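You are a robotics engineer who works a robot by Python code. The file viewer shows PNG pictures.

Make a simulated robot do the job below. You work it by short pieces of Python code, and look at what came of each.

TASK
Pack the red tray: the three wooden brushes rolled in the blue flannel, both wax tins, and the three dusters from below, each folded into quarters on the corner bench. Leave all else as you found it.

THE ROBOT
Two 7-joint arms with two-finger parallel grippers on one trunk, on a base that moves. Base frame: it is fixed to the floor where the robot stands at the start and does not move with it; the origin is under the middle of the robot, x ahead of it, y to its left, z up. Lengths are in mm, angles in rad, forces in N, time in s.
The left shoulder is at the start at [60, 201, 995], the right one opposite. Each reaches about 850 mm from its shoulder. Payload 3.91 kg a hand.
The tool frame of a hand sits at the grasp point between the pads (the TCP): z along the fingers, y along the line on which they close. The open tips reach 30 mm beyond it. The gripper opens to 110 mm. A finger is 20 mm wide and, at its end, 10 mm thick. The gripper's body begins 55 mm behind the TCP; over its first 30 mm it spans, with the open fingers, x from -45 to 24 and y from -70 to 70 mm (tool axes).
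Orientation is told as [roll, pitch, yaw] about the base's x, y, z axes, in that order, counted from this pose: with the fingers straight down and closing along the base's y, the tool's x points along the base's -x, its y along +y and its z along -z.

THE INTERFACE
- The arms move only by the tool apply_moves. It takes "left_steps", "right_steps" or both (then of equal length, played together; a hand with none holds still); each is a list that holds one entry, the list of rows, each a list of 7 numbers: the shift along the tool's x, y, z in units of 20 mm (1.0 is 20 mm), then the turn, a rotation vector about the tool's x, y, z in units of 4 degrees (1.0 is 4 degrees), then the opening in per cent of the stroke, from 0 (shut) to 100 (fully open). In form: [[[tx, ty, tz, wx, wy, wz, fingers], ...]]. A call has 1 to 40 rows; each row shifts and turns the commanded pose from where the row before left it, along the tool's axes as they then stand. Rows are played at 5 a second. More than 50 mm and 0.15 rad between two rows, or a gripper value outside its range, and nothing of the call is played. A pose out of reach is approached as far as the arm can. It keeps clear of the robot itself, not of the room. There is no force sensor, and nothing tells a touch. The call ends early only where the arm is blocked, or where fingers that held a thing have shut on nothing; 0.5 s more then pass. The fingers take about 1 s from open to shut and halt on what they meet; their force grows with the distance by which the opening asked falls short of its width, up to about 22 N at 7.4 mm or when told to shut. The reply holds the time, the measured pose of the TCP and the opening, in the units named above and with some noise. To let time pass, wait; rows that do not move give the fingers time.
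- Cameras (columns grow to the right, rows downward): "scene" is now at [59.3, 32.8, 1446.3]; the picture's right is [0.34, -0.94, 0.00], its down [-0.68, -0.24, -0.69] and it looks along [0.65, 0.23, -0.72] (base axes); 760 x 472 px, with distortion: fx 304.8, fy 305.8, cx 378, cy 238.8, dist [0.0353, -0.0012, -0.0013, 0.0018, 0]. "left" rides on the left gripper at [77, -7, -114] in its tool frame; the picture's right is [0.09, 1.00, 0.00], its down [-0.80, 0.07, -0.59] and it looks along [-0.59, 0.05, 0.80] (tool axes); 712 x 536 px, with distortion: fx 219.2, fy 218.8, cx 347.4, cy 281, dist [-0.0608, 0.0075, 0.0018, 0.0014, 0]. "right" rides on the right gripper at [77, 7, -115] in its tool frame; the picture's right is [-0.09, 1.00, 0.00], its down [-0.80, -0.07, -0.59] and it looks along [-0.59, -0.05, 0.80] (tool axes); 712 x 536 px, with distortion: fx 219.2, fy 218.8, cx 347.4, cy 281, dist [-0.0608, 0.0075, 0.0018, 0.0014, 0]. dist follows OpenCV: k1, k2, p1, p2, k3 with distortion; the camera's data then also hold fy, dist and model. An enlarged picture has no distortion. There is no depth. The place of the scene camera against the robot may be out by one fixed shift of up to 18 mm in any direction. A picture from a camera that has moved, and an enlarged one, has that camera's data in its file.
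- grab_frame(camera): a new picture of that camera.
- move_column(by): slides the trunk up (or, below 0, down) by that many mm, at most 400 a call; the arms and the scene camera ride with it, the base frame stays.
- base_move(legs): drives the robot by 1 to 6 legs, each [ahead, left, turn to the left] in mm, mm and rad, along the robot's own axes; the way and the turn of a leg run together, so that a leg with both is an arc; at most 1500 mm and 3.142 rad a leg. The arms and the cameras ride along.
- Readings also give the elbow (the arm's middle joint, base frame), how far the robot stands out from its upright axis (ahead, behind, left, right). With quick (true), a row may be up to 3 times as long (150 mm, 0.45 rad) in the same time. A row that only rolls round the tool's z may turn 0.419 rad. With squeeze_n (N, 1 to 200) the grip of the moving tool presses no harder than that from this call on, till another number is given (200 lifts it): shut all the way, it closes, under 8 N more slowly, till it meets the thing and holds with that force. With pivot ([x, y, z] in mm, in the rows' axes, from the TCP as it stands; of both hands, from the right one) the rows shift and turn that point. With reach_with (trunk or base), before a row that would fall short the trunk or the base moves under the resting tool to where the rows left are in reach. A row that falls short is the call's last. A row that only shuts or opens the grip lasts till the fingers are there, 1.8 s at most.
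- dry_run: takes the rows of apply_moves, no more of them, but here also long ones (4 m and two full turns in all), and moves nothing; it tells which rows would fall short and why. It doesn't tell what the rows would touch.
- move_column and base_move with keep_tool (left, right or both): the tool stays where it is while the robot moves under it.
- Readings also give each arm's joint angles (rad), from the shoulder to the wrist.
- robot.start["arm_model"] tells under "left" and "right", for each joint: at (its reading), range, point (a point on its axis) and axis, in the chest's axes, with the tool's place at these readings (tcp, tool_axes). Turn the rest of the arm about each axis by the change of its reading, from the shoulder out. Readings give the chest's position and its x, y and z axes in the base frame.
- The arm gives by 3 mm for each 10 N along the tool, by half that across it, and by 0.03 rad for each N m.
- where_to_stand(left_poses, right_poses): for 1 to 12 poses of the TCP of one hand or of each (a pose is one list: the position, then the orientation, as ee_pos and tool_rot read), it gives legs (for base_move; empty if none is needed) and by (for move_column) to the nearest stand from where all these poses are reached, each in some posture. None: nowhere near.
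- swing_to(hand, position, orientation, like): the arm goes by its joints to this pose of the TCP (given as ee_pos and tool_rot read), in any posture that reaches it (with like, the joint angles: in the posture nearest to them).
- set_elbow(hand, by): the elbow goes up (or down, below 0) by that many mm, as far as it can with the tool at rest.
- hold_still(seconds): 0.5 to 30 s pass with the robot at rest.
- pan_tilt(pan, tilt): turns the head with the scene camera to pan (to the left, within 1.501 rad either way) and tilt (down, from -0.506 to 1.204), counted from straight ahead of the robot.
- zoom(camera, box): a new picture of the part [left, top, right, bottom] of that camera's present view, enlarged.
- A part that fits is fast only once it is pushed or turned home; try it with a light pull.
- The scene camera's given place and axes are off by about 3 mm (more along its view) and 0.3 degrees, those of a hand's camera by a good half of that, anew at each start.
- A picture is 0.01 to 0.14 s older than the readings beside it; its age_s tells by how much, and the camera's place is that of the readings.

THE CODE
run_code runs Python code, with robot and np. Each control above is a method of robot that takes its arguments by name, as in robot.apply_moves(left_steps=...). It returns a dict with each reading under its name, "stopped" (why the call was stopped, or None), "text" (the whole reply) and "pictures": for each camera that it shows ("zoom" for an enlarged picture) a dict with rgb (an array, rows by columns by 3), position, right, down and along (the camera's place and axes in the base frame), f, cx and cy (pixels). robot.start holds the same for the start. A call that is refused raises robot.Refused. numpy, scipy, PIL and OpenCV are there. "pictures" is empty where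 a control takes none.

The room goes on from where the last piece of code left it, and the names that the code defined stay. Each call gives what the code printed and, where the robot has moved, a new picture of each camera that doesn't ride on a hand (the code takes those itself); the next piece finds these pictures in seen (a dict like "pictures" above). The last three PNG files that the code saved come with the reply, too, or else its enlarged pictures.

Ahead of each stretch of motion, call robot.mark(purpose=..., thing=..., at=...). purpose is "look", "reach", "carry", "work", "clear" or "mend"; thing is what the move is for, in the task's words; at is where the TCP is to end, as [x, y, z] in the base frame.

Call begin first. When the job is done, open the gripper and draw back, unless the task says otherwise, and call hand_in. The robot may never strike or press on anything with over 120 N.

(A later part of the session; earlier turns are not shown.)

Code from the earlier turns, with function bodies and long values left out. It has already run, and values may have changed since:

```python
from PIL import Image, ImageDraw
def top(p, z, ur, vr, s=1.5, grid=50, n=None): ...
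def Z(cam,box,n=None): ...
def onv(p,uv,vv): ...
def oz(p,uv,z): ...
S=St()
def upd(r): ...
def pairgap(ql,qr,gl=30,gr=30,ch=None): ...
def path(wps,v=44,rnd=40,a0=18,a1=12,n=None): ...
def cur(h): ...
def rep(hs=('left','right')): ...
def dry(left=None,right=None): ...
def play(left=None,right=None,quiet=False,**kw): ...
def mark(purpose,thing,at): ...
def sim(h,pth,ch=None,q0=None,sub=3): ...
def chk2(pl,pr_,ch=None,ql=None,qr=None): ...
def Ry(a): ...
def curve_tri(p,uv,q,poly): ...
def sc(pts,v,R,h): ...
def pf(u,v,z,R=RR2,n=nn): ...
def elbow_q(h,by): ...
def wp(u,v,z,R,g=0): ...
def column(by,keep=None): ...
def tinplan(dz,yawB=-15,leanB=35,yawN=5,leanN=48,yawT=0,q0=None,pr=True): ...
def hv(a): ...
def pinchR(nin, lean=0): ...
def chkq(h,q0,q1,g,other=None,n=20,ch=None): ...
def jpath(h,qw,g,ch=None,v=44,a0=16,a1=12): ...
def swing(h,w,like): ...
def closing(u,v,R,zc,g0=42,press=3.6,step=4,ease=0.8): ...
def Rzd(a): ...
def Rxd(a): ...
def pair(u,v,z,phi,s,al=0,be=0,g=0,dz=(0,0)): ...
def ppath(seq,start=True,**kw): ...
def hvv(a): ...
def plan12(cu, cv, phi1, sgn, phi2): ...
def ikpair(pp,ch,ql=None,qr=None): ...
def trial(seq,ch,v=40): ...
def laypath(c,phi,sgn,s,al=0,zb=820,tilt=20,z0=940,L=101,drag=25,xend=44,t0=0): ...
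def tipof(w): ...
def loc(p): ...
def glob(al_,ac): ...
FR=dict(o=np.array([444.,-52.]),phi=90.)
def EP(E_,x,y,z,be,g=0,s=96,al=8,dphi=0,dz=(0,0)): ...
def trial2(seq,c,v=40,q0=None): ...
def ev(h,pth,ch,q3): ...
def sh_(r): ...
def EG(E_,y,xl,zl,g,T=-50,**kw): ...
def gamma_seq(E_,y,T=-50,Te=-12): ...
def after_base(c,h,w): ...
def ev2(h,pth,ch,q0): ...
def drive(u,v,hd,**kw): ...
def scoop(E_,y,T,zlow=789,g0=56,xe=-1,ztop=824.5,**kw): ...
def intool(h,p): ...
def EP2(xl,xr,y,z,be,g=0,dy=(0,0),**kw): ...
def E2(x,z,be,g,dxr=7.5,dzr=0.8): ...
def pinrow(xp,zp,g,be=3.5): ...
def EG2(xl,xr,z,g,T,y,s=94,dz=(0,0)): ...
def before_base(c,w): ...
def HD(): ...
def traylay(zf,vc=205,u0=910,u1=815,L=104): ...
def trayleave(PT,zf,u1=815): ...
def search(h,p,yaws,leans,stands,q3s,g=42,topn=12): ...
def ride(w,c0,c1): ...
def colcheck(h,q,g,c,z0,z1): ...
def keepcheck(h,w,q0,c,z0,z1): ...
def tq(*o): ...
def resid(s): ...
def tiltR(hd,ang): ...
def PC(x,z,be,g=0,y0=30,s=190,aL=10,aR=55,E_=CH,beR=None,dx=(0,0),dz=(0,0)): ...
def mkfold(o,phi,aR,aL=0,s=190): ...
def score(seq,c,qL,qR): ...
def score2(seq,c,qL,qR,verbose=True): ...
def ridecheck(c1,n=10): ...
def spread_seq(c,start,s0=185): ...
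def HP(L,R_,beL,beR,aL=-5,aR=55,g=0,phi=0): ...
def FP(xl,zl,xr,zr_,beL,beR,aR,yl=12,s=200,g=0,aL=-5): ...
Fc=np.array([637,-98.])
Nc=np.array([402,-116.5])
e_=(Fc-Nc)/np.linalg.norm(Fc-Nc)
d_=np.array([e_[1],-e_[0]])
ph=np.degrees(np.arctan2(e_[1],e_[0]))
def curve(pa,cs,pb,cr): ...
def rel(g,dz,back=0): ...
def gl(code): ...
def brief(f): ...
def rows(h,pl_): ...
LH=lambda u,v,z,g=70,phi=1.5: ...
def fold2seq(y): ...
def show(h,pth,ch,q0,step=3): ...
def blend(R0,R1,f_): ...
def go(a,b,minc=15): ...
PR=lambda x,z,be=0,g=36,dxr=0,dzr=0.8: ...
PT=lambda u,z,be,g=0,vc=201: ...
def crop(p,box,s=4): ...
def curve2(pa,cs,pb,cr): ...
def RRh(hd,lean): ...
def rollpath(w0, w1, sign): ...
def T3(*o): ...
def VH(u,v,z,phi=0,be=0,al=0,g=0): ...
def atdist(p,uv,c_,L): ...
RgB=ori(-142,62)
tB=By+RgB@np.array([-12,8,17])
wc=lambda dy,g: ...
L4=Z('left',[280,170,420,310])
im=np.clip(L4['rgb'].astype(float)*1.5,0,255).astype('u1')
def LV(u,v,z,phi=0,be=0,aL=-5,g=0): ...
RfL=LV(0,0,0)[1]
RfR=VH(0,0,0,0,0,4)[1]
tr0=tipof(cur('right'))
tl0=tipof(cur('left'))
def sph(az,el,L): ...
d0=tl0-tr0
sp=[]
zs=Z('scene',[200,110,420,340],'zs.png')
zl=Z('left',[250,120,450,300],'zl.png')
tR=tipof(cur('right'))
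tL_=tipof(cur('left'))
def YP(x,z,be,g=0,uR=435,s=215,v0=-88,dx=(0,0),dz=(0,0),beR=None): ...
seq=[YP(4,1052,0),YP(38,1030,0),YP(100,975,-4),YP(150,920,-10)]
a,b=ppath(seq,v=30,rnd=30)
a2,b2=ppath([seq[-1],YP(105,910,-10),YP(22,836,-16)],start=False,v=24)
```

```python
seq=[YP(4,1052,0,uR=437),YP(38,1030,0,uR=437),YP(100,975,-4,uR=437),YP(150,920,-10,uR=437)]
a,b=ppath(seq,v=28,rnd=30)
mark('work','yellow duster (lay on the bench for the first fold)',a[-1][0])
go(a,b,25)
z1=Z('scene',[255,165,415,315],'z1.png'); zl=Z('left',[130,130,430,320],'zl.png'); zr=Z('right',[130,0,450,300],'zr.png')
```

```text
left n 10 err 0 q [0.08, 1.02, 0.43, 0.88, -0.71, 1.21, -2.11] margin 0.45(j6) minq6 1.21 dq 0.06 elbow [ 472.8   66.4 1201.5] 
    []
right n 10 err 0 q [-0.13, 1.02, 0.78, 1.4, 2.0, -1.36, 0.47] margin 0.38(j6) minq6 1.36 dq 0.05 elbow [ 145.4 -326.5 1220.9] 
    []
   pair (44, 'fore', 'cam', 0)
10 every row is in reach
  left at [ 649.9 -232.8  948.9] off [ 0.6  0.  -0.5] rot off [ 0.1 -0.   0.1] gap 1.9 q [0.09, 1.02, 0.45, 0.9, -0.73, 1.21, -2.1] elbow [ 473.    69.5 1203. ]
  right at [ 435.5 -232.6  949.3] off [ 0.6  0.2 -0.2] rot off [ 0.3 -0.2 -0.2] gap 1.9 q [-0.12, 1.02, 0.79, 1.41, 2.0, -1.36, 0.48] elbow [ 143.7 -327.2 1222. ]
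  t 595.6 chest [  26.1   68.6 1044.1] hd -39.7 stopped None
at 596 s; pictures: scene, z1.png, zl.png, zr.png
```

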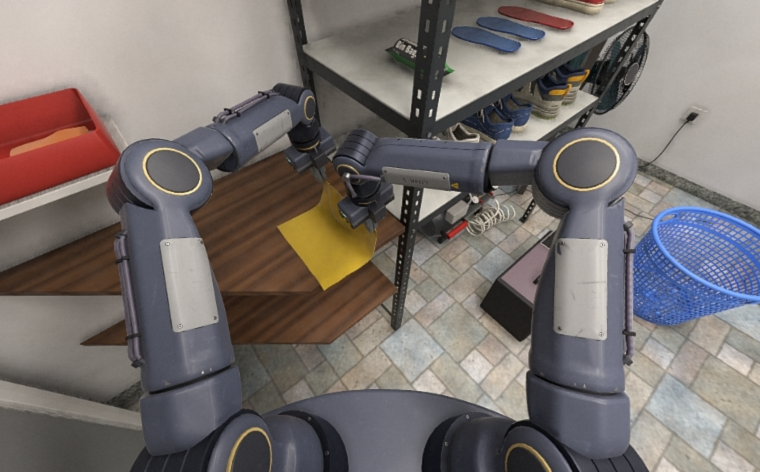

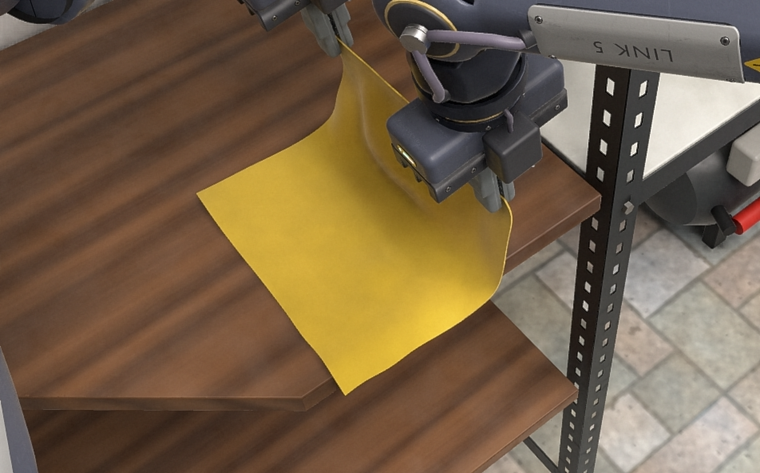

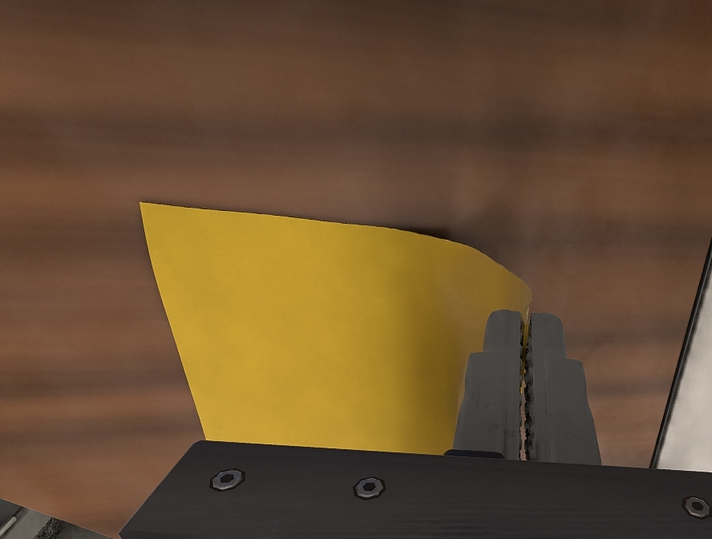

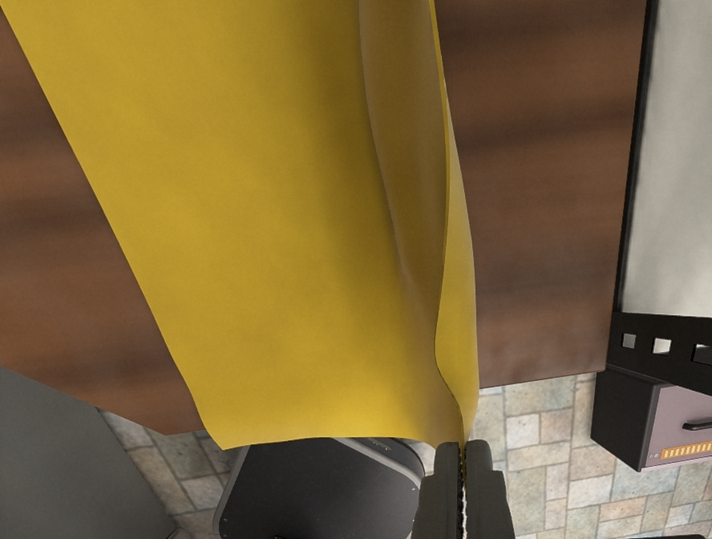

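```python
print('F',tq((z1,(196,194)),(zl,(140,203))),oz(zl,(140,203),821.5))
print('N',tq((z1,(346,395)),(zr,(220,450))))
print('side',oz(zl,(350,222),821.5),oz(z1,(330,372),821.5))
top(z1,821.5,(380,700),(-320,-20),s=2.2,n='t.png');
```

```text
F [669.  -86.3 821.7] [0.2 0.2] [669.1 -86.  821.5]
N [424.9 -79.9 816.7] [1. 1.]
side [ 665.9 -170.8  821.5] [445.8 -81.1 821.5]
at 596 s; pictures: t.png
```

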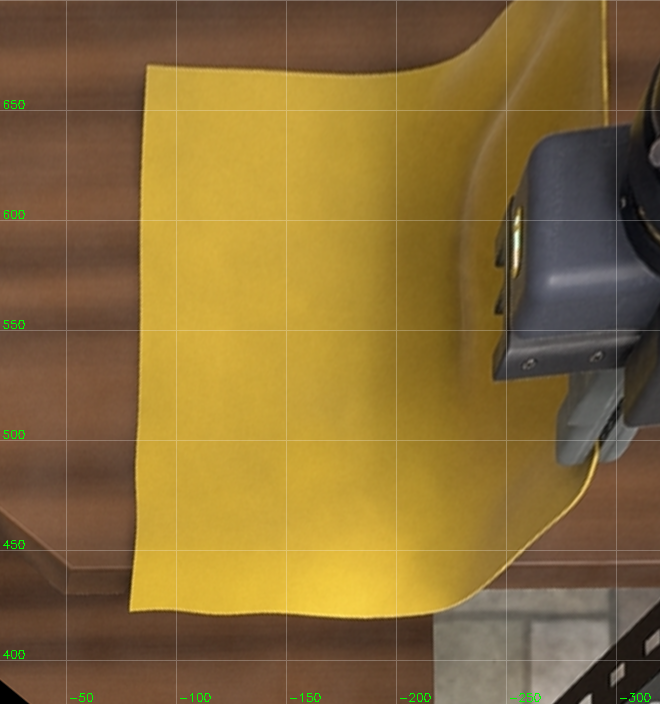

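```python
def setFN(F_,N_):
    global Fc,Nc,e_,d_,ph
    Fc=np.array(F_,float);Nc=np.array(N_,float); e_=(Fc-Nc)/np.linalg.norm(Fc-Nc); d_=np.array([e_[1],-e_[0]]); ph=np.degrees(np.arctan2(e_[1],e_[0]))
setFN((669,-86),(424.5,-80))
def FY(x,z,be,g=0,s=218,dxr=0,dzr=0):
    m=(Fc+Nc)/2
    L=m+s/2*e_+x*d_; R_=m-s/2*e_+(x+dxr)*d_
    return LV(*L,z,ph,be,-5,g),VH(*R_,z+dzr,ph,be,4,g)
seq=[FY(104,911,-10,s=217),FY(58,869,-13)]
a,b=ppath(seq,v=20,rnd=20)
mark('work','yellow duster (first fold)',FY(23,836,-16)[0][0])
go(a,b,25)
z1=Z('scene',[255,165,415,315],'z1.png'); zl=Z('left',[200,130,500,320],'zl.png'); zr=Z('right',[180,0,520,300],'zr.png')
```

```text
left n 7 err 0 q [0.36, 0.86, 0.47, 1.3, -0.72, 0.93, -2.16] margin 0.82(j6) minq6 0.93 dq 0.07 elbow [ 486.2  154.4 1220.5] 
    []
right n 7 err 0 q [-0.33, 1.16, 0.72, 1.46, 1.93, -1.32, 0.79] margin 0.65(j6) minq6 1.32 dq 0.05 elbow [ 198.3 -274.9 1205.2] 
    []
   pair (55, 'wrist', 'cam', 0)
7 every row is in reach
  left at [ 652.3 -136.2  898.1] off [ 0.4  0.7 -0. ] rot off [-0.1 -0.1 -0. ] gap 1.9 q [0.35, 0.85, 0.47, 1.3, -0.72, 0.92, -2.16] elbow [ 483.5  155.7 1223. ]
  right at [ 435.4 -130.2  898.1] off [ 1.   1.3 -0.1] rot off [ 0.3 -0.1  0.2] gap 1.9 q [-0.33, 1.15, 0.72, 1.47, 1.94, -1.31, 0.78] elbow [ 196.  -273.3 1208. ]
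  t 597.7 chest [  26.3   69.3 1044.1] hd -39.8 stopped None
at 598 s; pictures: scene, z1.png, zl.png, zr.png
```

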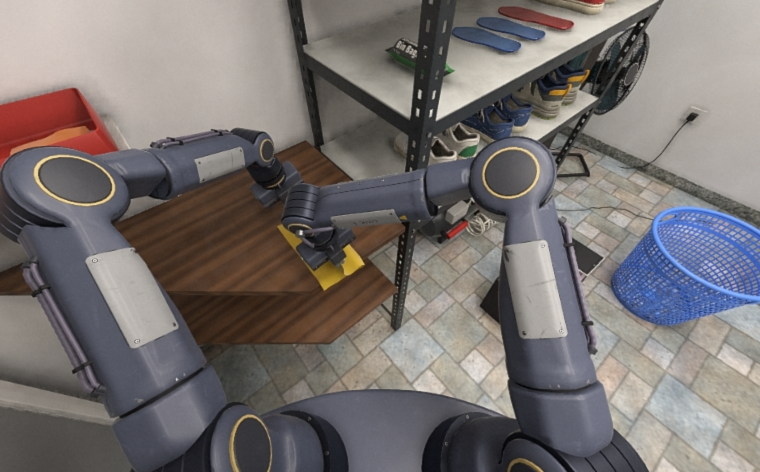

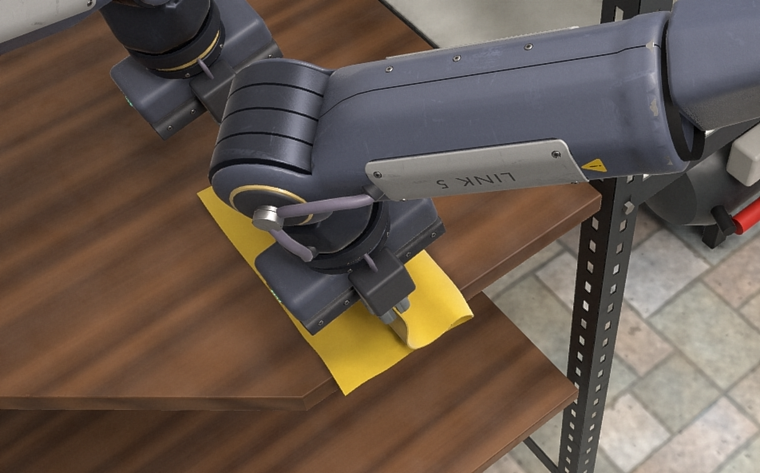

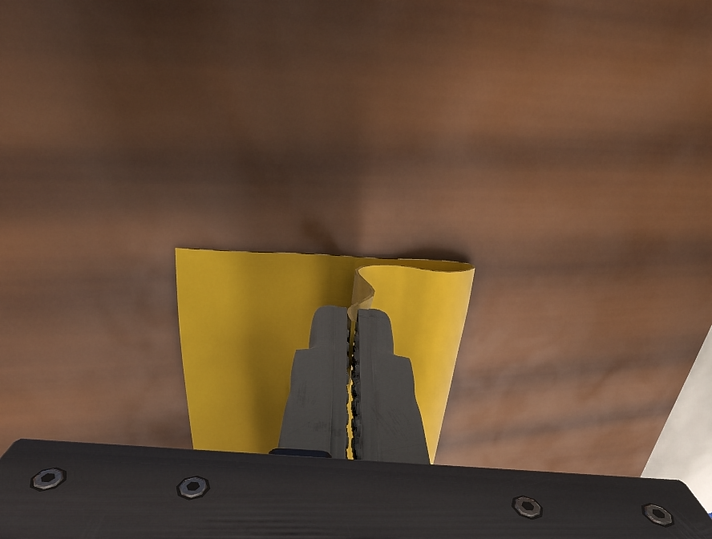

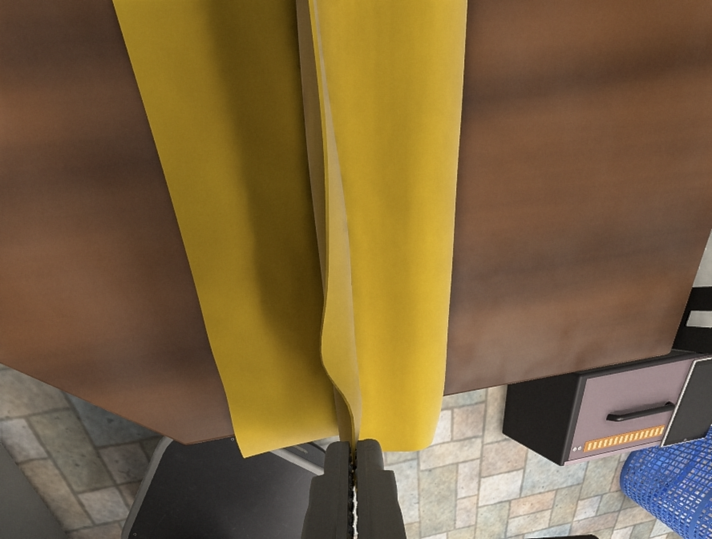

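```python
F_=oz(zl,(175,248),821.5); N_,e1=T3((z1,(346,395)),(zr,(243,458))); print(F_,N_,e1,'crease',oz(zl,(475,268),826))
if np.linalg.norm(F_[:2]-Fc)<5 and np.linalg.norm(N_[:2]-Nc)<5:
    setFN(F_[:2],N_[:2])
    a,b=ppath([FY(23,835,-16,dzr=1)],v=14,a0=10,a1=6)
    go(a,b,25)
    z1=Z('scene',[255,165,415,315],'z1.png'); zl=Z('left',[220,150,520,320],'zl.png'); zr=Z('right',[180,0,520,300],'zr.png')
```

```text
[669.4 -85.8 821.5] [425.6 -80.  814.4] [0.6 0.6] crease [ 662.5 -205.7  826. ]
left n 5 err 0 q [0.48, 0.85, 0.48, 1.42, -0.72, 0.78, -2.22] margin 0.78(j7) minq6 0.78 dq 0.04 elbow [ 491.7  185.5 1214.3] 
    [('fing/bench', 12, 4)]
right n 5 err 0 q [-0.43, 1.25, 0.67, 1.44, 1.89, -1.31, 0.89] margin 0.69(j6) minq6 1.31 dq 0.03 elbow [ 223.7 -240.8 1190. ] 
    [('fing/bench', 14, 4)]
   pair (58, 'wrist', 'cam', 0)
5 every row is in reach
  left at [654.3 -99.5 863.4] off [ 0.7  0.7 -0.3] rot off [ 0.1  0.2 -0. ] gap 1.9 q [0.48, 0.84, 0.48, 1.42, -0.71, 0.78, -2.22] elbow [ 489.8  186.3 1216. ]
  right at [437.4 -94.3 865.1] off [1.3 0.7 0.3] rot off [ 0.2 -0.2  0.1] gap 1.9 q [-0.43, 1.25, 0.67, 1.44, 1.89, -1.31, 0.89] elbow [ 221.  -240.6 1192. ]
  t 599.4 chest [  26.4   69.7 1044.1] hd -39.8 stopped None
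at 599 s; pictures: scene, z1.png, zl.png, zr.png
```

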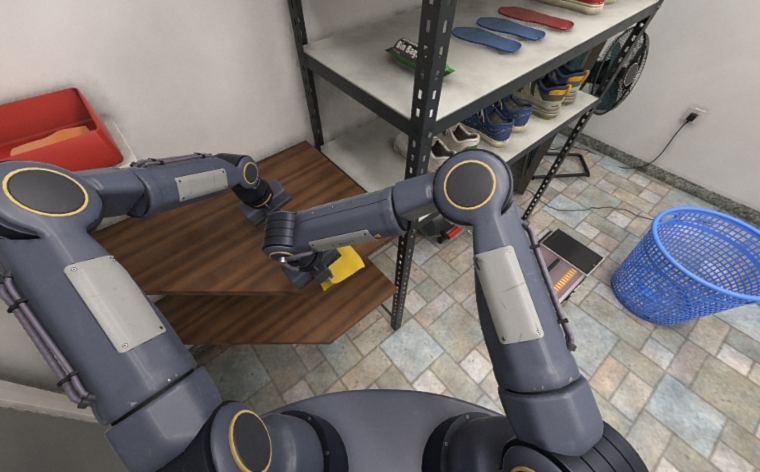

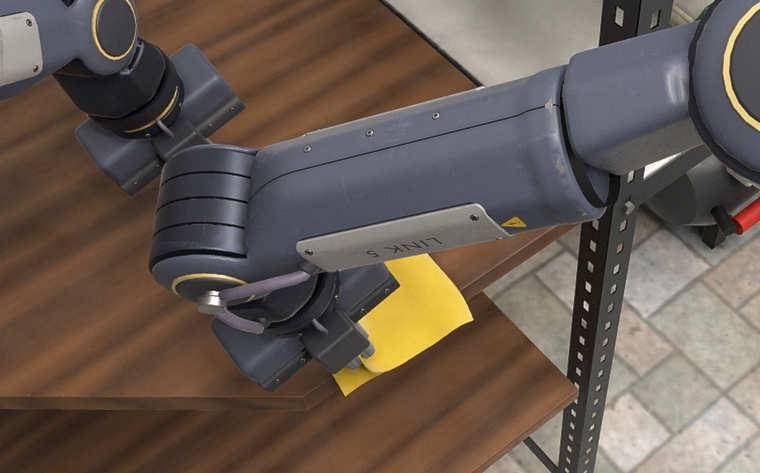

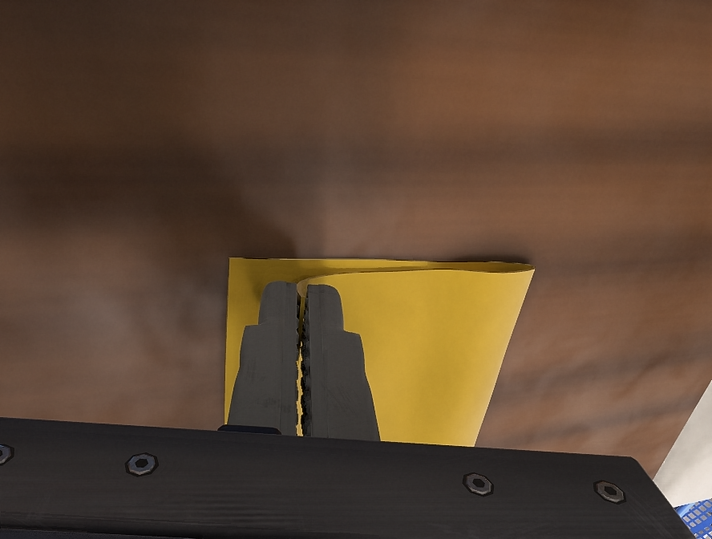

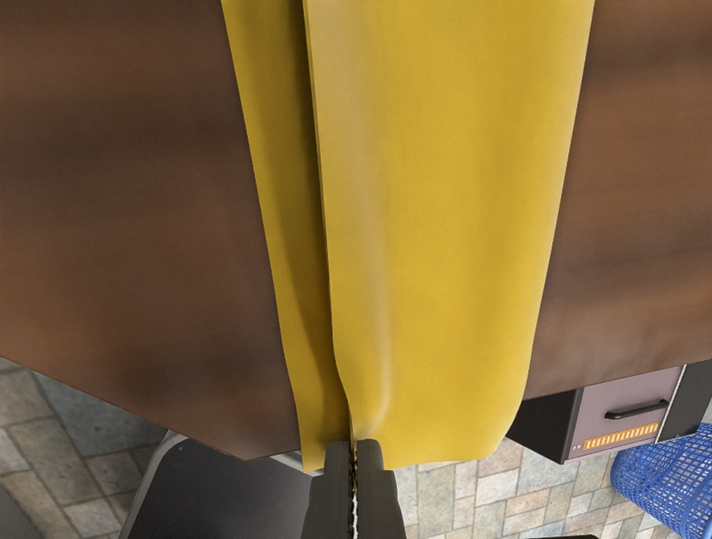

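```python
print('F',oz(zl,(229,258),821.5),'crease',oz(zl,(535,270),824),oz(z1,(473,320),815))
relY=[FY(23-g/2*0.96,835+dz+g/2*0.1,-16,g,dzr=1) for g,dz in [(10,0),(18,1),(26,2),(32,4),(34,9),(35,22)]]
yY=-89.5
pre=EG(FR,yY,-46,790,60,-55)
l0,r0=relY[-1]
la=path([l0,wp(632,-88,885,blend(l0[1],pre[0][1],0.1),40),wp(480,-80,895,blend(l0[1],pre[0][1],0.62),52),wp(412,-86,850,blend(l0[1],pre[0][1],0.92),60),pre[0]],v=38,rnd=30)
ra_=path([r0,wp(425,-100,882,blend(r0[1],pre[1][1],0.15),40),wp(395,-180,870,blend(r0[1],pre[1][1],0.7),54),pre[1]],n=len(la)-2,rnd=25)
ra_+=[ra_[-1]]*2
a=[x[0] for x in relY]+la; b=[x[1] for x in relY]+ra_
print(len(a),chk2(a,b)); dry(left=a,right=b)
A_=sim('left',a)[0]; B_=sim('right',b)[0]
print([round(pairgap(A_[i],B_[i],a[i][2],b[i][2],None)[0]) for i in range(len(a))])
```

```text
F [669.3 -85.4 821.5] crease [ 661.8 -205.7  824. ] [ 417.2 -195.9  815. ]
left n 22 err 0 q [-1.65, 1.66, -0.93, 2.3, 0.37, -0.1, -0.12] margin 0.20(j4) minq6 0.02 dq 0.56 elbow [ -28.6  -47.7 1130. ] 
    [('fing/bench', 11, 0)]
right n 22 err 0 q [0.61, 1.42, 0.95, 2.13, 0.41, -0.71, 2.89] margin 0.11(j7) minq6 0.36 dq 0.40 elbow [  26.4 -450.2 1026. ] 
    [('fing/bench', 14, 0)]
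   pair (-2, 'upper', 'upper', 21)
22 (-2, np.float64(0.034269034128818834))
dry: every row is in reach
[58, 58, 58, 58, 58, 58, 52, 47, 51, 53, 54, 52, 55, 53, 54, 48, 42, 43, 44, 41, 12, -2]
at 599 s; pictures: scene
```

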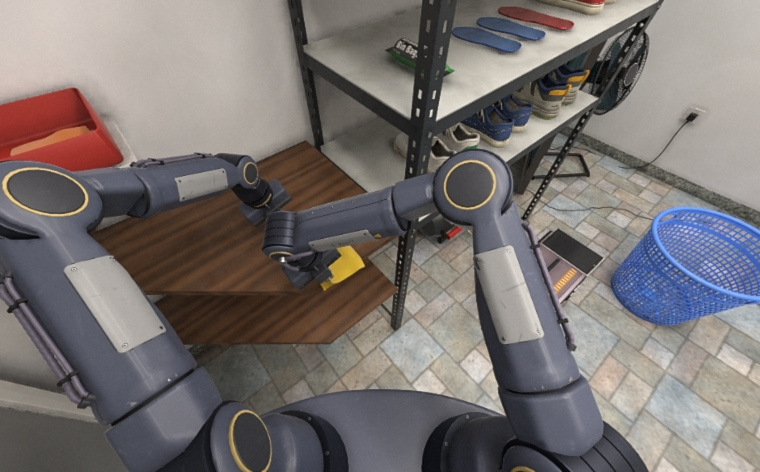

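```python
for byL,byR in [(-50,0),(-70,0),(-70,-40)]:
    ql=elbow_q('left',byL); qr=elbow_q('right',byR); print(byL,byR,np.round(ql,2),np.round(qr,2))
    print(chk2(a,b,None,ql,qr))
    s_=fold2seq(yY); a3,b3=ppath([(a[-1],b[-1])]+s_[1:],start=False,v=30,rnd=8)
    print(chk2(a3,b3,None,S.ql,S.qr))
```

```text
-50 0 [ 0.7  1.   0.8  1.4 -1.1  0.9 -2. ] [-0.4  1.2  0.7  1.4  1.9 -1.3  0.9]
left n 22 err 0 q [-0.02, 1.28, 0.58, 2.3, -2.14, 1.84, 1.33] margin 0.17(j6) minq6 0.49 dq 0.41 elbow [ 466.7    0.  1135.3] 
    [('fing/bench', 11, 0)]
right n 22 err 0 q [0.61, 1.42, 0.95, 2.13, 0.41, -0.71, 2.89] margin 0.11(j7) minq6 0.36 dq 0.40 elbow [  26.4 -450.2 1026. ] 
    [('fing/bench', 14, 0)]
   pair (32, 'body', 'body', 21)
(32, np.float64(0.037232453704633))
left n 27 err 0 q [-0.05, 1.38, 0.59, 2.29, -2.15, 1.99, 1.36] margin 0.02(j6) minq6 1.25 dq 0.18 elbow [ 459.4  -19.6 1110.7] 
    [('fing/bench', 5, 2)]
right n 27 err 0 q [0.68, 1.45, 0.93, 2.18, 0.22, -0.71, 2.98] margin 0.02(j7) minq6 0.55 dq 0.31 elbow [   8.2 -453.1 1010. ] 
    [('fing/bench', 6, 2)]
   pair (32, 'body', 'body', 0)
(32, np.float64(0.03943931539193557))
-70 0 [ 0.7  1.   1.   1.4 -1.2  1.  -2. ] [-0.4  1.2  0.7  1.4  1.9 -1.3  0.9]
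left n 22 err 0 q [0.07, 1.35, 0.67, 2.3, -2.21, 1.93, 1.26] margin 0.07(j6) minq6 0.62 dq 0.36 elbow [ 483.7   13.5 1105.2] 
    [('fing/bench', 11, 0)]
right n 22 err 0 q [0.61, 1.42, 0.95, 2.13, 0.41, -0.71, 2.89] margin 0.11(j7) minq6 0.36 dq 0.40 elbow [  26.4 -450.2 1026. ] 
    [('fing/bench', 14, 0)]
   pair (32, 'body', 'body', 21)
(32, np.float64(0.03743855283410644))
left n 27 err 0 q [-0.05, 1.38, 0.59, 2.29, -2.15, 1.99, 1.36] margin 0.02(j6) minq6 1.41 dq 0.17 elbow [ 459.4  -19.6 1110.7] 
    [('fing/bench', 5, 2)]
right n 27 err 0 q [0.68, 1.45, 0.93, 2.18, 0.22, -0.71, 2.98] margin 0.02(j7) minq6 0.55 dq 0.31 elbow [   8.2 -453.1 1010. ] 
    [('fing/bench', 6, 2)]
   pair (32, 'body', 'body', 0)
(32, np.float64(0.0394934585082205))
-70 -40 [ 0.7  1.   1.   1.4 -1.2  1.  -2. ] [-0.3  1.3  0.9  1.4  1.7 -1.5  0.9]
left n 22 err 0 q [0.07, 1.35, 0.67, 2.3, -2.21, 1.93, 1.26] margin 0.07(j6) minq6 0.62 dq 0.36 elbow [ 483.7   13.5 1105.2] 
    [('fing/bench', 11, 0)]
right n 22 err 0 q [0.71, 1.58, 1.08, 2.13, 0.51, -0.8, 2.63] margin 0.37(j7) minq6 0.70 dq 0.24 elbow [   7.5 -445.6  965.8] 
    [('fing/bench', 14, 0)]
   pair (32, 'body', 'body', 21)
(32, np.float64(0.040735485736957414))
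left n 27 err 0 q [-0.05, 1.38, 0.59, 2.29, -2.15, 1.99, 1.36] margin 0.02(j6) minq6 1.41 dq 0.17 elbow [ 459.4  -19.6 1110.7] 
    [('fing/bench', 5, 2)]
right n 27 err 0 q [0.78, 1.6, 1.04, 2.18, 0.34, -0.76, 2.69] margin 0.30(j7) minq6 0.74 dq 0.22 elbow [ -12.5 -445.7  953.2] 
    [('fing/bench', 6, 2)]
   pair (32, 'body', 'body', 0)
(32, np.float64(0.0394934585082205))
at 599 s; pictures: none, as the robot has not moved
```

```python
mark('clear','yellow duster',a[5][0])
upd(robot.set_elbow(hand='left',by=-45.0)); upd(robot.set_elbow(hand='right',by=-40.0)); rep()
go(a[:7],b[:7],25)
z1=Z('scene',[255,165,415,315],'z1.png'); zl=Z('left',[220,130,520,320],'zl.png'); zr=Z('right',[180,0,520,300],'zr.png')
```

```text
left at [654.  -99.8 863.6] off [ 0.5  0.4 -0.1] rot off [ 0.1  0.2 -0. ] gap 1.9 q [0.66, 0.95, 0.82, 1.42, -1.03, 0.93, -2.05] elbow [ 509.4  221.9 1170. ]
  right at [437.3 -94.4 865.1] off [1.2 0.6 0.3] rot off [ 0.2 -0.1  0.1] gap 1.9 q [-0.32, 1.35, 0.89, 1.44, 1.71, -1.47, 0.93] elbow [ 227.4 -268.1 1147. ]
  t 601.2 chest [  26.3   69.5 1043.1] hd -39.7 stopped None
left n 7 err 0 q [0.72, 0.85, 0.85, 1.51, -1.0, 0.91, -2.01] margin 0.92(j7) minq6 0.91 dq 0.08 elbow [ 495.7  242.8 1196.1] 
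    [('fing/bench', 11, 0)]
right n 7 err 0 q [-0.33, 1.31, 0.93, 1.45, 1.75, -1.49, 0.98] margin 0.49(j6) minq6 1.48 dq 0.05 elbow [ 224.2 -267.9 1161. ] 
    [('fing/bench', 14, 0)]
   pair (52, 'wrist', 'cam', 6)
7 every row is in reach
  left at [645.8 -81.8 895.3] off [ 0.7 -0.1 -0.6] rot off [-0.1  0.2  0. ] gap 35.0 q [0.71, 0.84, 0.85, 1.51, -1.0, 0.9, -2.01] elbow [ 493.5  243.3 1198. ]
  right at [434.  -81.4 894. ] off [1.1 0.8 0.2] rot off [-0.2 -0.   0. ] gap 35.3 q [-0.33, 1.31, 0.94, 1.46, 1.74, -1.5, 0.99] elbow [ 223.4 -267.8 1161. ]
  t 603.3 chest [  26.4   69.7 1043.7] hd -39.7 stopped None
at 603 s; pictures: scene, z1.png, zl.png, zr.png
```

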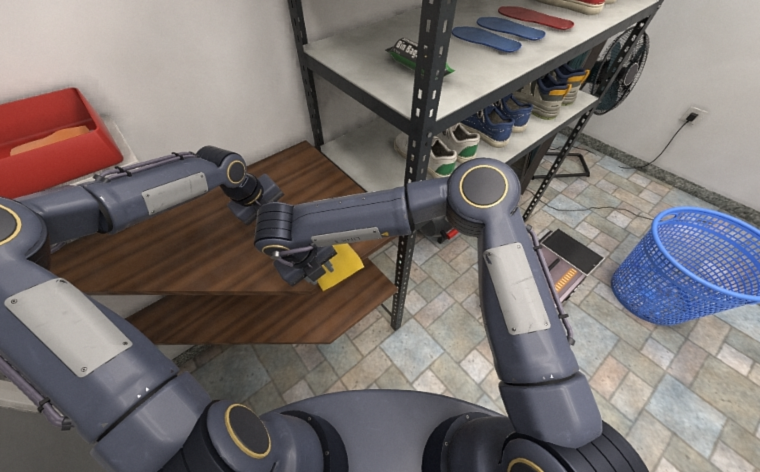

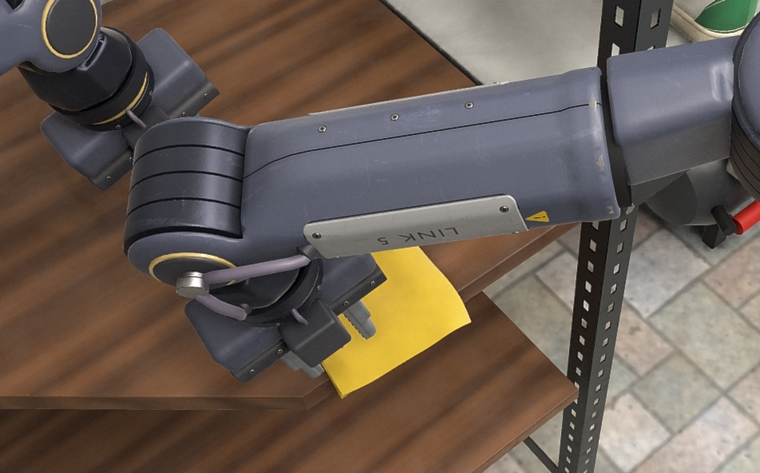

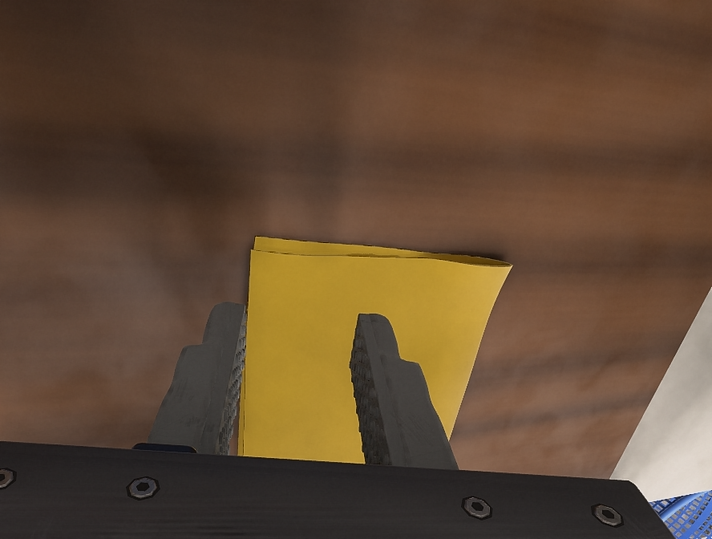

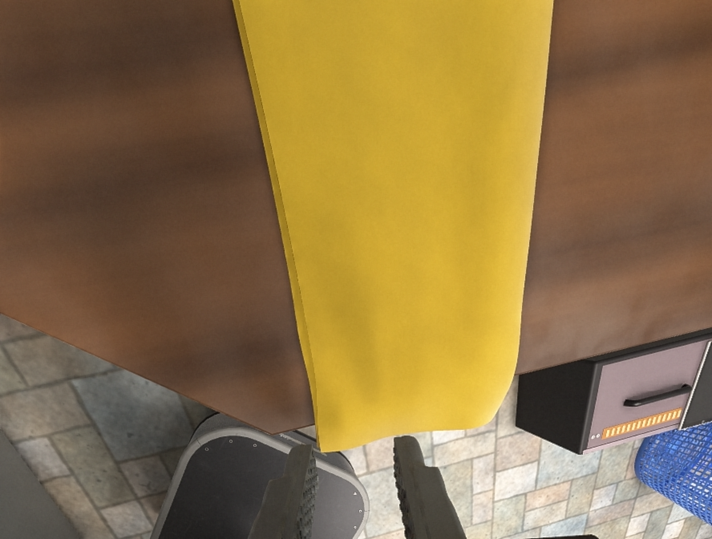

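```python
Nn,e1=T3((z1,(343,399)),(zr,(322,452))); print(Nn,e1); Nk,e2=T3((z1,(471,322)),(zr,(478,430))); print(Nk,e2)
print(oz(zl,(254,236),821),oz(zl,(250,250),823),oz(zl,(513,265),824))
a4,b4=a[7:],b[7:]
mark('reach','yellow duster (near end of the half-fold)',a4[-1][0])
go(a4,b4,25)
z1=Z('scene',[275,205,395,315],'z1.png'); zl=Z('left',[260,150,460,320],'zl.png'); zr=Z('right',[240,150,440,320],'zr.png')
```

```text
[423.4 -77.3 815.6] [1. 1.]
[ 413.1 -186.8  816.8] [5.8 5.8]
[669.1 -83.5 821. ] [664.3 -81.7 823. ] [ 661.5 -205.8  824. ]
left n 15 err 0 q [-0.05, 1.26, 0.55, 2.3, -2.12, 1.8, 1.35] margin 0.20(j4) minq6 0.45 dq 0.43 elbow [ 459.4   -4.6 1145.7] 
    [('fing/bench', 22, 14)]
right n 15 err 0 q [0.72, 1.6, 1.1, 2.14, 0.52, -0.82, 2.59] margin 0.41(j7) minq6 0.74 dq 0.24 elbow [   5.1 -443.8  956.6] 
    [('fing/bench', 22, 12)]
   pair (32, 'body', 'body', 14)
15 every row is in reach
Traceback (most recent call last):
  File "code338", line 5, in <module>
    go(a4,b4,25)
    ~~^^^^^^^^^^
  File "code276", line 8, in go
    play(left=a,right=b)
    ~~~~^^^^^^^^^^^^^^^^
Refused: row 2 steps farther than a row can; nothing moved
at 603 s; pictures: scene
```

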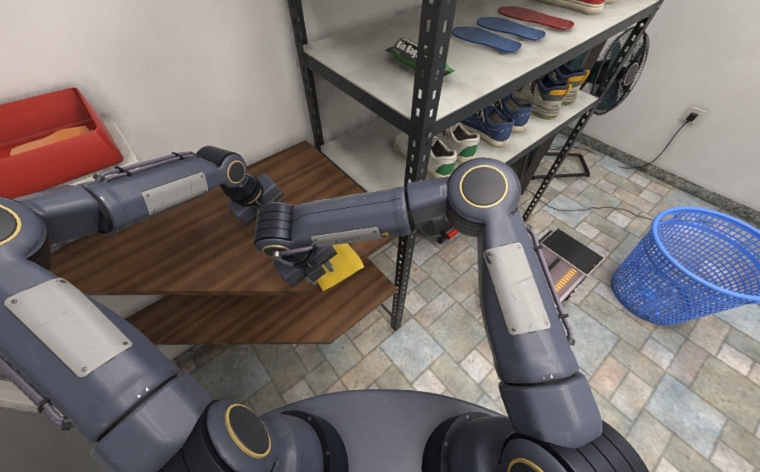

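```python
yY=-88
pre=EG(FR,yY,-46,790,60,-55)
l0,r0=cur('left'),cur('right')
ra_=path([r0,wp(424,-102,884,blend(r0[1],pre[1][1],0.17),40),wp(395,-178,870,blend(r0[1],pre[1][1],0.7),54),pre[1]],v=44,rnd=25)
la=path([l0,wp(628,-86,885,blend(l0[1],pre[0][1],0.1),40),wp(480,-80,895,blend(l0[1],pre[0][1],0.62),52),wp(412,-86,850,blend(l0[1],pre[0][1],0.92),60),pre[0]],n=len(ra_)+2,rnd=30)
ra_+=[ra_[-1]]*2
def maxstep(h,p):
    r_=np.array(rows(h,p)); return round(np.linalg.norm(r_[:,:3],axis=1).max()*20,1),round(np.radians(np.linalg.norm(r_[:,3:6],axis=1).max()*4),3)
print(maxstep('left',la),maxstep('right',ra_))
go(la,ra_,25)
z1=Z('scene',[275,205,395,315],'z1.png'); zl=Z('left',[260,150,460,320],'zl.png'); zr=Z('right',[240,150,440,320],'zr.png')
```

```text
(np.float64(19.5), np.float64(0.097)) (np.float64(15.4), np.float64(0.129))
left n 18 err 0 q [-0.05, 1.26, 0.55, 2.31, -2.12, 1.8, 1.35] margin 0.20(j4) minq6 0.44 dq 0.37 elbow [ 460.1   -3.9 1145. ] 
    [('fing/bench', 22, 17)]
right n 18 err 0 q [0.72, 1.61, 1.1, 2.14, 0.52, -0.82, 2.6] margin 0.41(j7) minq6 0.75 dq 0.20 elbow [   6.3 -443.5  956.4] 
    [('fing/bench', 22, 15)]
   pair (32, 'body', 'body', 17)
18 every row is in reach
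  left at [391.1 -87.3 830.6] off [ 0.3  0.6 -1. ] rot off [-0.1 -0.  -0. ] gap 58.9 q [-0.14, 1.22, 0.46, 2.31, -2.08, 1.71, 1.41] elbow [ 439.1  -14.1 1169. ]
  right at [ 392.4 -191.9  831.3] off [ 1.5  0.3 -0.3] rot off [-0.  -0.3  0.2] gap 60.4 q [0.71, 1.61, 1.09, 2.14, 0.51, -0.82, 2.6] elbow [   6.8 -443.1  956. ]
  t 608.1 chest [  24.9   68.4 1042.8] hd -39.7 stopped None
at 608 s; pictures: scene, z1.png, zl.png, zr.png
```

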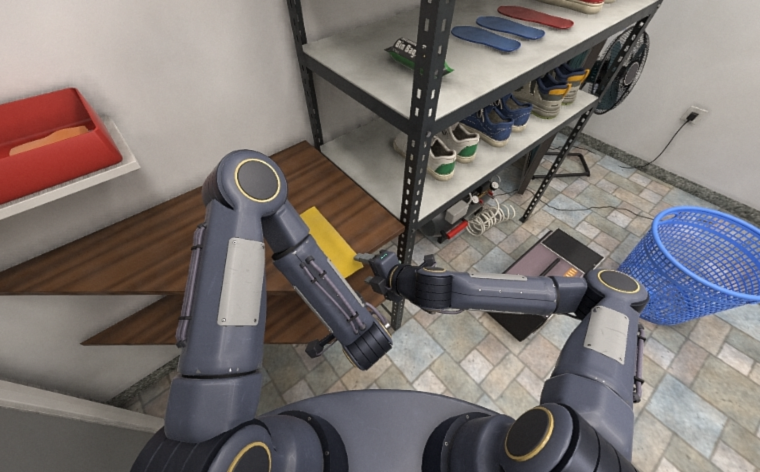

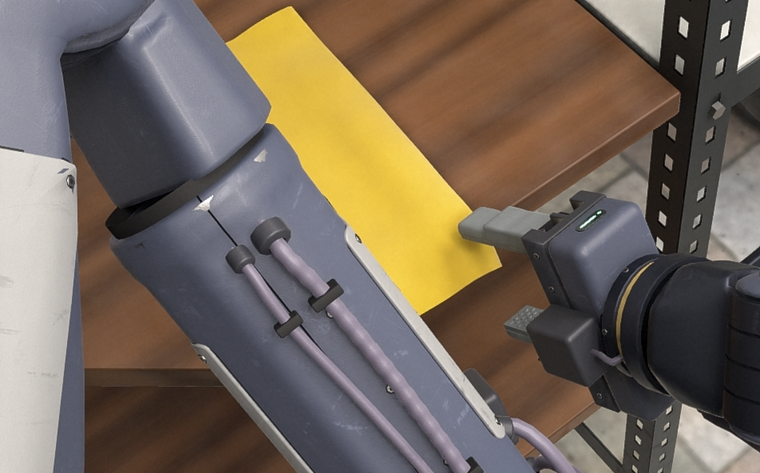

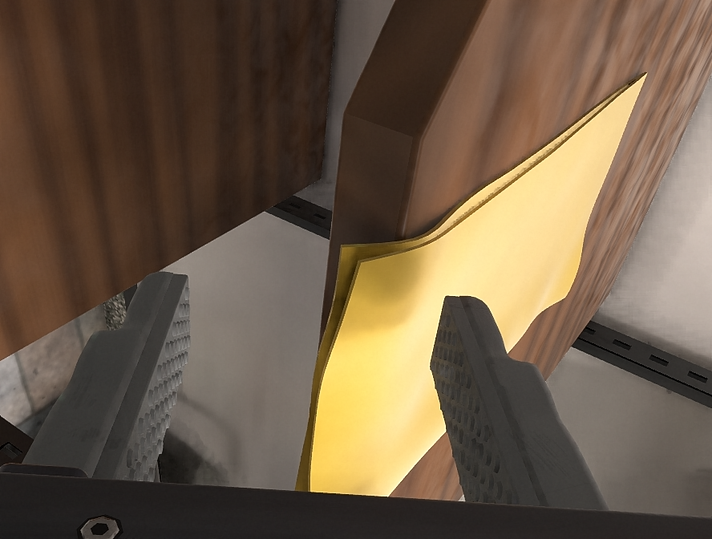

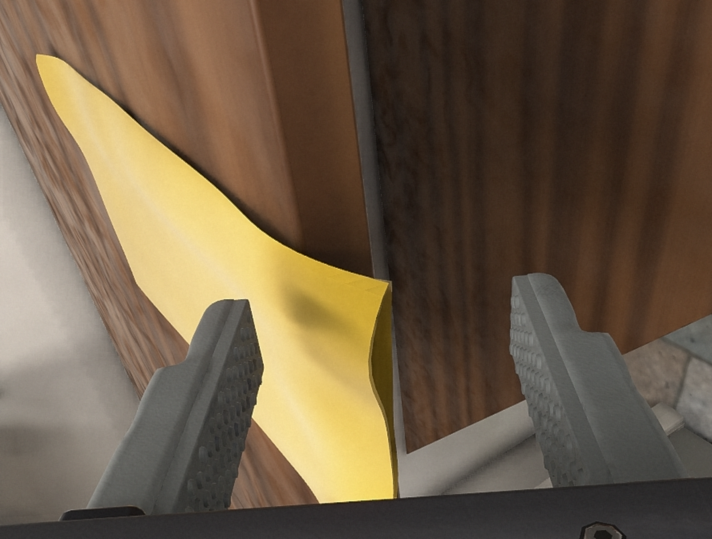

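```python
print('crease',tq((z1,(501,267)),(zr,(389,282))))
print('open top',onv(zl,(358,261),-78),'bottom',onv(zl,(341,245),-78),onv(zl,(341,245),-80))
print('mid',onv(zr,(397,480),-140),onv(zl,(300,480),-140))
```

```text
crease [ 419.7 -195.   808.6] [0.1 0.1]
open top [425.2 -78.  816.5] bottom [428.4 -78.  809.4] [431.4 -80.  807.7]
mid [ 408.  -140.   819.5] [ 406.8 -140.   818.4]
at 608 s; pictures: none, as the robot has not moved
```

```python
yY=-84.5; sY=93
def E3(x,z,g,T=-62,dxr=-3): return EG(FR,yY,x,z,g,T,s=sY)[0],EG(FR,yY,x+dxr,z,g,T,s=sY)[1]
app=[E3(-30,787,56),E3(-5.5,788,56)]
cl_=[E3(-5.5,795,56),E3(-9.5,805.5,50),E3(-11.5,813.5,42),E3(-10,821.5,34),E3(-5,824,26),E3(-2,824.5,18),E3(-2,824.5,12),E3(-2,824.5,0),E3(-2,824.5,0)]
a,b=ppath(app,v=16,rnd=8,a1=6)
a+=[x[0] for x in cl_]; b+=[x[1] for x in cl_]
mark('reach','yellow duster (near end of the half-fold)',a[-1][0])
go(a,b,20)
zr=Z('right',[270,170,430,300],'zr.png')
zl=Z('left',[270,170,430,300],'zl.png')
```

```text
left n 14 err 0 q [-0.15, 1.21, 0.38, 2.29, -2.14, 1.76, 1.41] margin 0.22(j6) minq6 1.74 dq 0.04 elbow [ 436.6  -18.3 1170. ] 
    [('fing/bench', 4, 5)]
right n 14 err 0 q [0.72, 1.7, 1.11, 2.1, 0.36, -0.78, 2.61] margin 0.33(j2) minq6 0.76 dq 0.08 elbow [  10.8 -434.1  926. ] 
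    [('fing/bench', 6, 10)]
   pair (29, 'body', 'body', 1)
14 every row is in reach
  left at [416.4 -85.3 838. ] off [ 0.6  0.5 -0.4] rot off [ 0.1 -0.1 -0.1] gap 2.7 q [-0.26, 1.18, 0.27, 2.3, -2.1, 1.66, 1.48] elbow [ 409.6  -32.5 1192. ]
  right at [ 414.  -186.7  838.5] off [1.3 0.4 0.1] rot off [ 0.3 -0.2  0.2] gap 2.7 q [0.73, 1.7, 1.11, 2.09, 0.36, -0.77, 2.61] elbow [   9.4 -432.4  925. ]
  t 611.1 chest [  24.8   68.5 1044. ] hd -39.7 stopped None
at 611 s; pictures: scene, zr.png, zl.png
```

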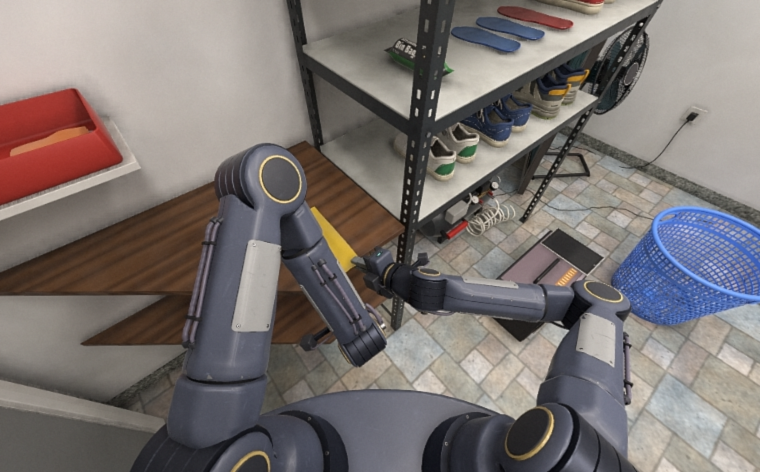

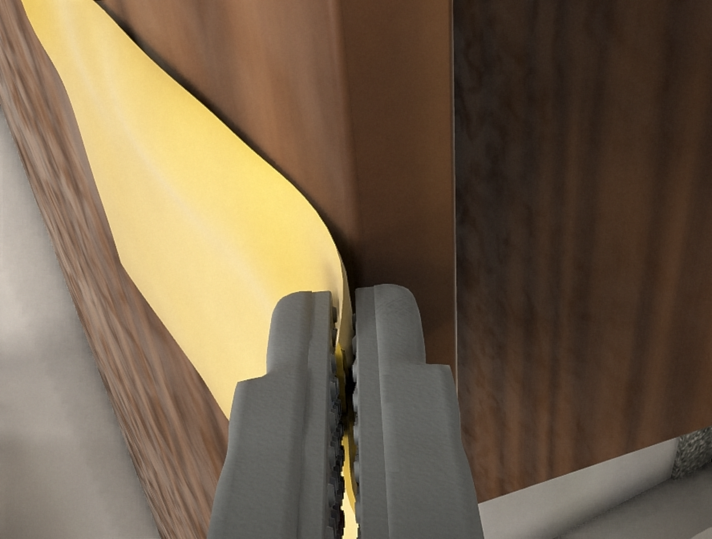

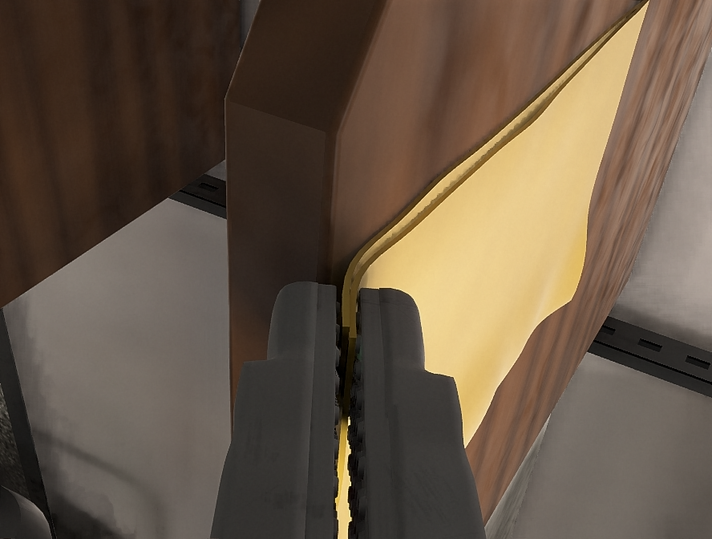

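```python
EY=lambda x,y,z,be,g=0,dxr=-3,dzr=0: EP2(x,x+dxr,y,z,be,g,s=sY,dz=(0,dzr))
a,b=ppath([EY(-45,-85,850,-52),EY(-99,-86,895,-38)],v=22,rnd=20,a0=10)
mark('work','yellow duster (second fold)',a[-1][0])
go(a,b,20)
zr=Z('right',[220,140,440,310],'zr.png')
zl=Z('left',[280,140,500,310],'zl.png')
```

```text
left n 8 err 0 q [-0.21, 0.78, 0.75, 2.37, -1.56, 1.38, 1.19] margin 0.28(j4) minq6 1.38 dq 0.09 elbow [ 399.5   62.8 1286.8] 
    [('fing/bench', 11, 0)]
right n 8 err 0 q [0.64, 1.21, 1.35, 2.27, 1.26, -1.0, 2.53] margin 0.39(j7) minq6 0.80 dq 0.14 elbow [  -3.5 -454.5 1092.4] 
    [('fing/bench', 13, 0)]
   pair (29, 'body', 'body', 0)
8 every row is in reach
  left at [326.4 -86.8 917.3] off [-0.3  0.5 -1.1] rot off [-0.  -0.1 -0.3] gap 2.7 q [-0.22, 0.79, 0.75, 2.37, -1.56, 1.39, 1.19] elbow [ 399.9   62.8 1285. ]
  right at [ 324.5 -188.6  918. ] off [ 0.8  0.1 -0.4] rot off [ 0.2 -0.4 -0.1] gap 2.7 q [0.64, 1.2, 1.35, 2.27, 1.25, -0.99, 2.54] elbow [  -5.  -452.8 1094. ]
  t 613.2 chest [  24.7   68.7 1043.8] hd -39.7 stopped None
at 613 s; pictures: scene, zr.png, zl.png
```

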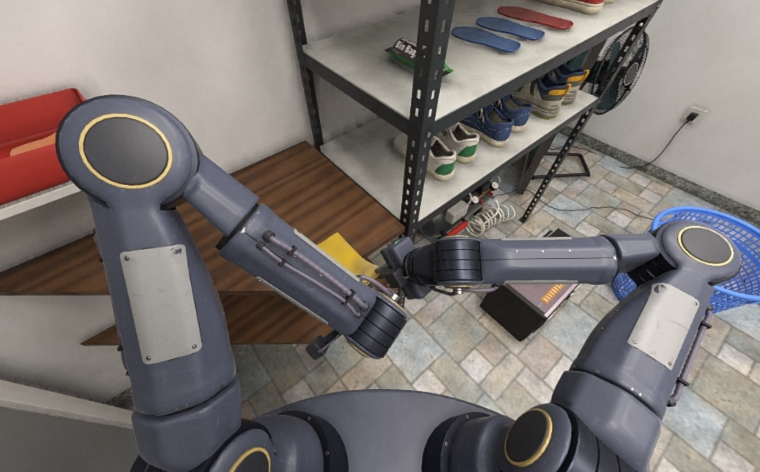

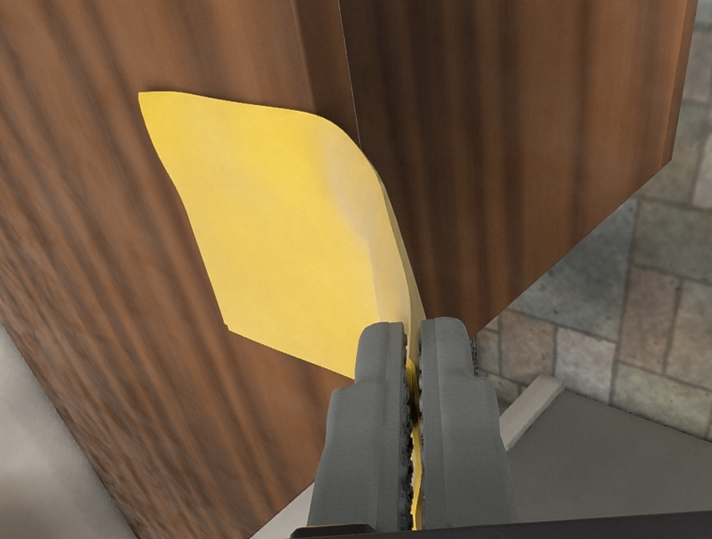

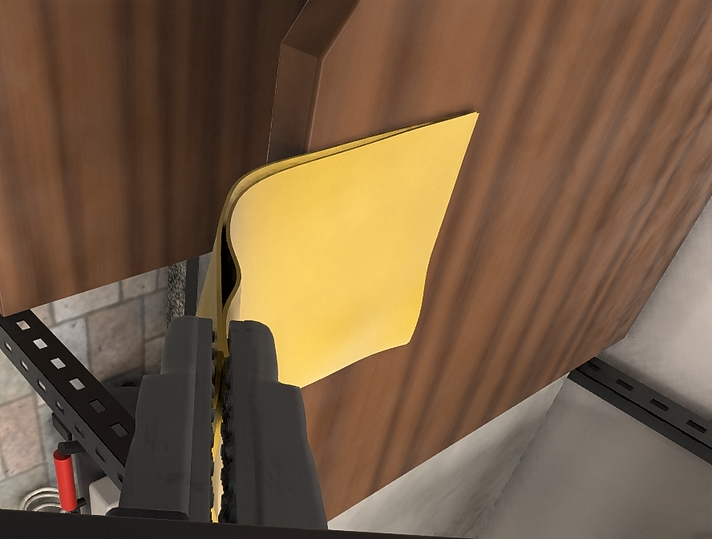

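```python
fk_,e1=T3((zr,(139,93)),(zl,(409,344))); fo_,e2=T3((zr,(227,328)),(zl,(478,113))); print(fk_,e1,fo_,e2)
y2=(fk_[1]+fo_[1])/2+52; print(y2)
assert 530<fo_[0]<548 and -96<y2<-80
dxr=float(np.clip((fk_[0]-fo_[0])*0.77,-6,3)); print(dxr)
a,b=ppath([EY(-62,(y2-86)/2,913,-31),EY(-26,y2,918,-25),EY(22,y2,881,-18,dxr=dxr),EY(48,y2,852,-14,dxr=dxr)],v=20,rnd=20,a0=10)
go(a,b,20)
zr=Z('right',[220,140,480,340],'zr.png')
zl=Z('left',[220,140,480,340],'zl.png')
```

```text
[ 541.9 -203.1  826.5] [0.2 0.2] [540.7 -82.1 823.2] [0.6 0.6]
-90.57138036384066
0.8960578868320898
left n 11 err 0 q [0.45, 0.72, 0.76, 2.02, -1.39, 0.9, 0.29] margin 0.29(j4) minq6 0.90 dq 0.12 elbow [ 465.8  194.9 1250.2] 
    [('fing/bench', 29, 10)]
right n 11 err 0 q [0.1, 1.42, 1.19, 1.35, 1.69, -1.28, 2.07] margin 0.43(j4) minq6 1.01 dq 0.10 elbow [ 164.7 -374.8 1079.8] 
    [('fing/bench', 29, 10)]
   pair (29, 'body', 'body', 0)
11 every row is in reach
  left at [484.8 -91.4 880.3] off [ 0.   0.5 -0.5] rot off [-0.  -0.2 -0.2] gap 2.7 q [0.44, 0.71, 0.75, 2.03, -1.39, 0.89, 0.3] elbow [ 463.3  195.4 1253. ]
  right at [ 487.6 -193.2  881.6] off [1.9 0.  0.8] rot off [ 0.3 -0.1  0.2] gap 2.7 q [0.1, 1.41, 1.18, 1.36, 1.7, -1.27, 2.06] elbow [ 163.6 -374.2 1084. ]
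  t 616.6 chest [  25.8   68.9 1043.5] hd -39.7 stopped None
at 617 s; pictures: scene, zr.png, zl.png
```

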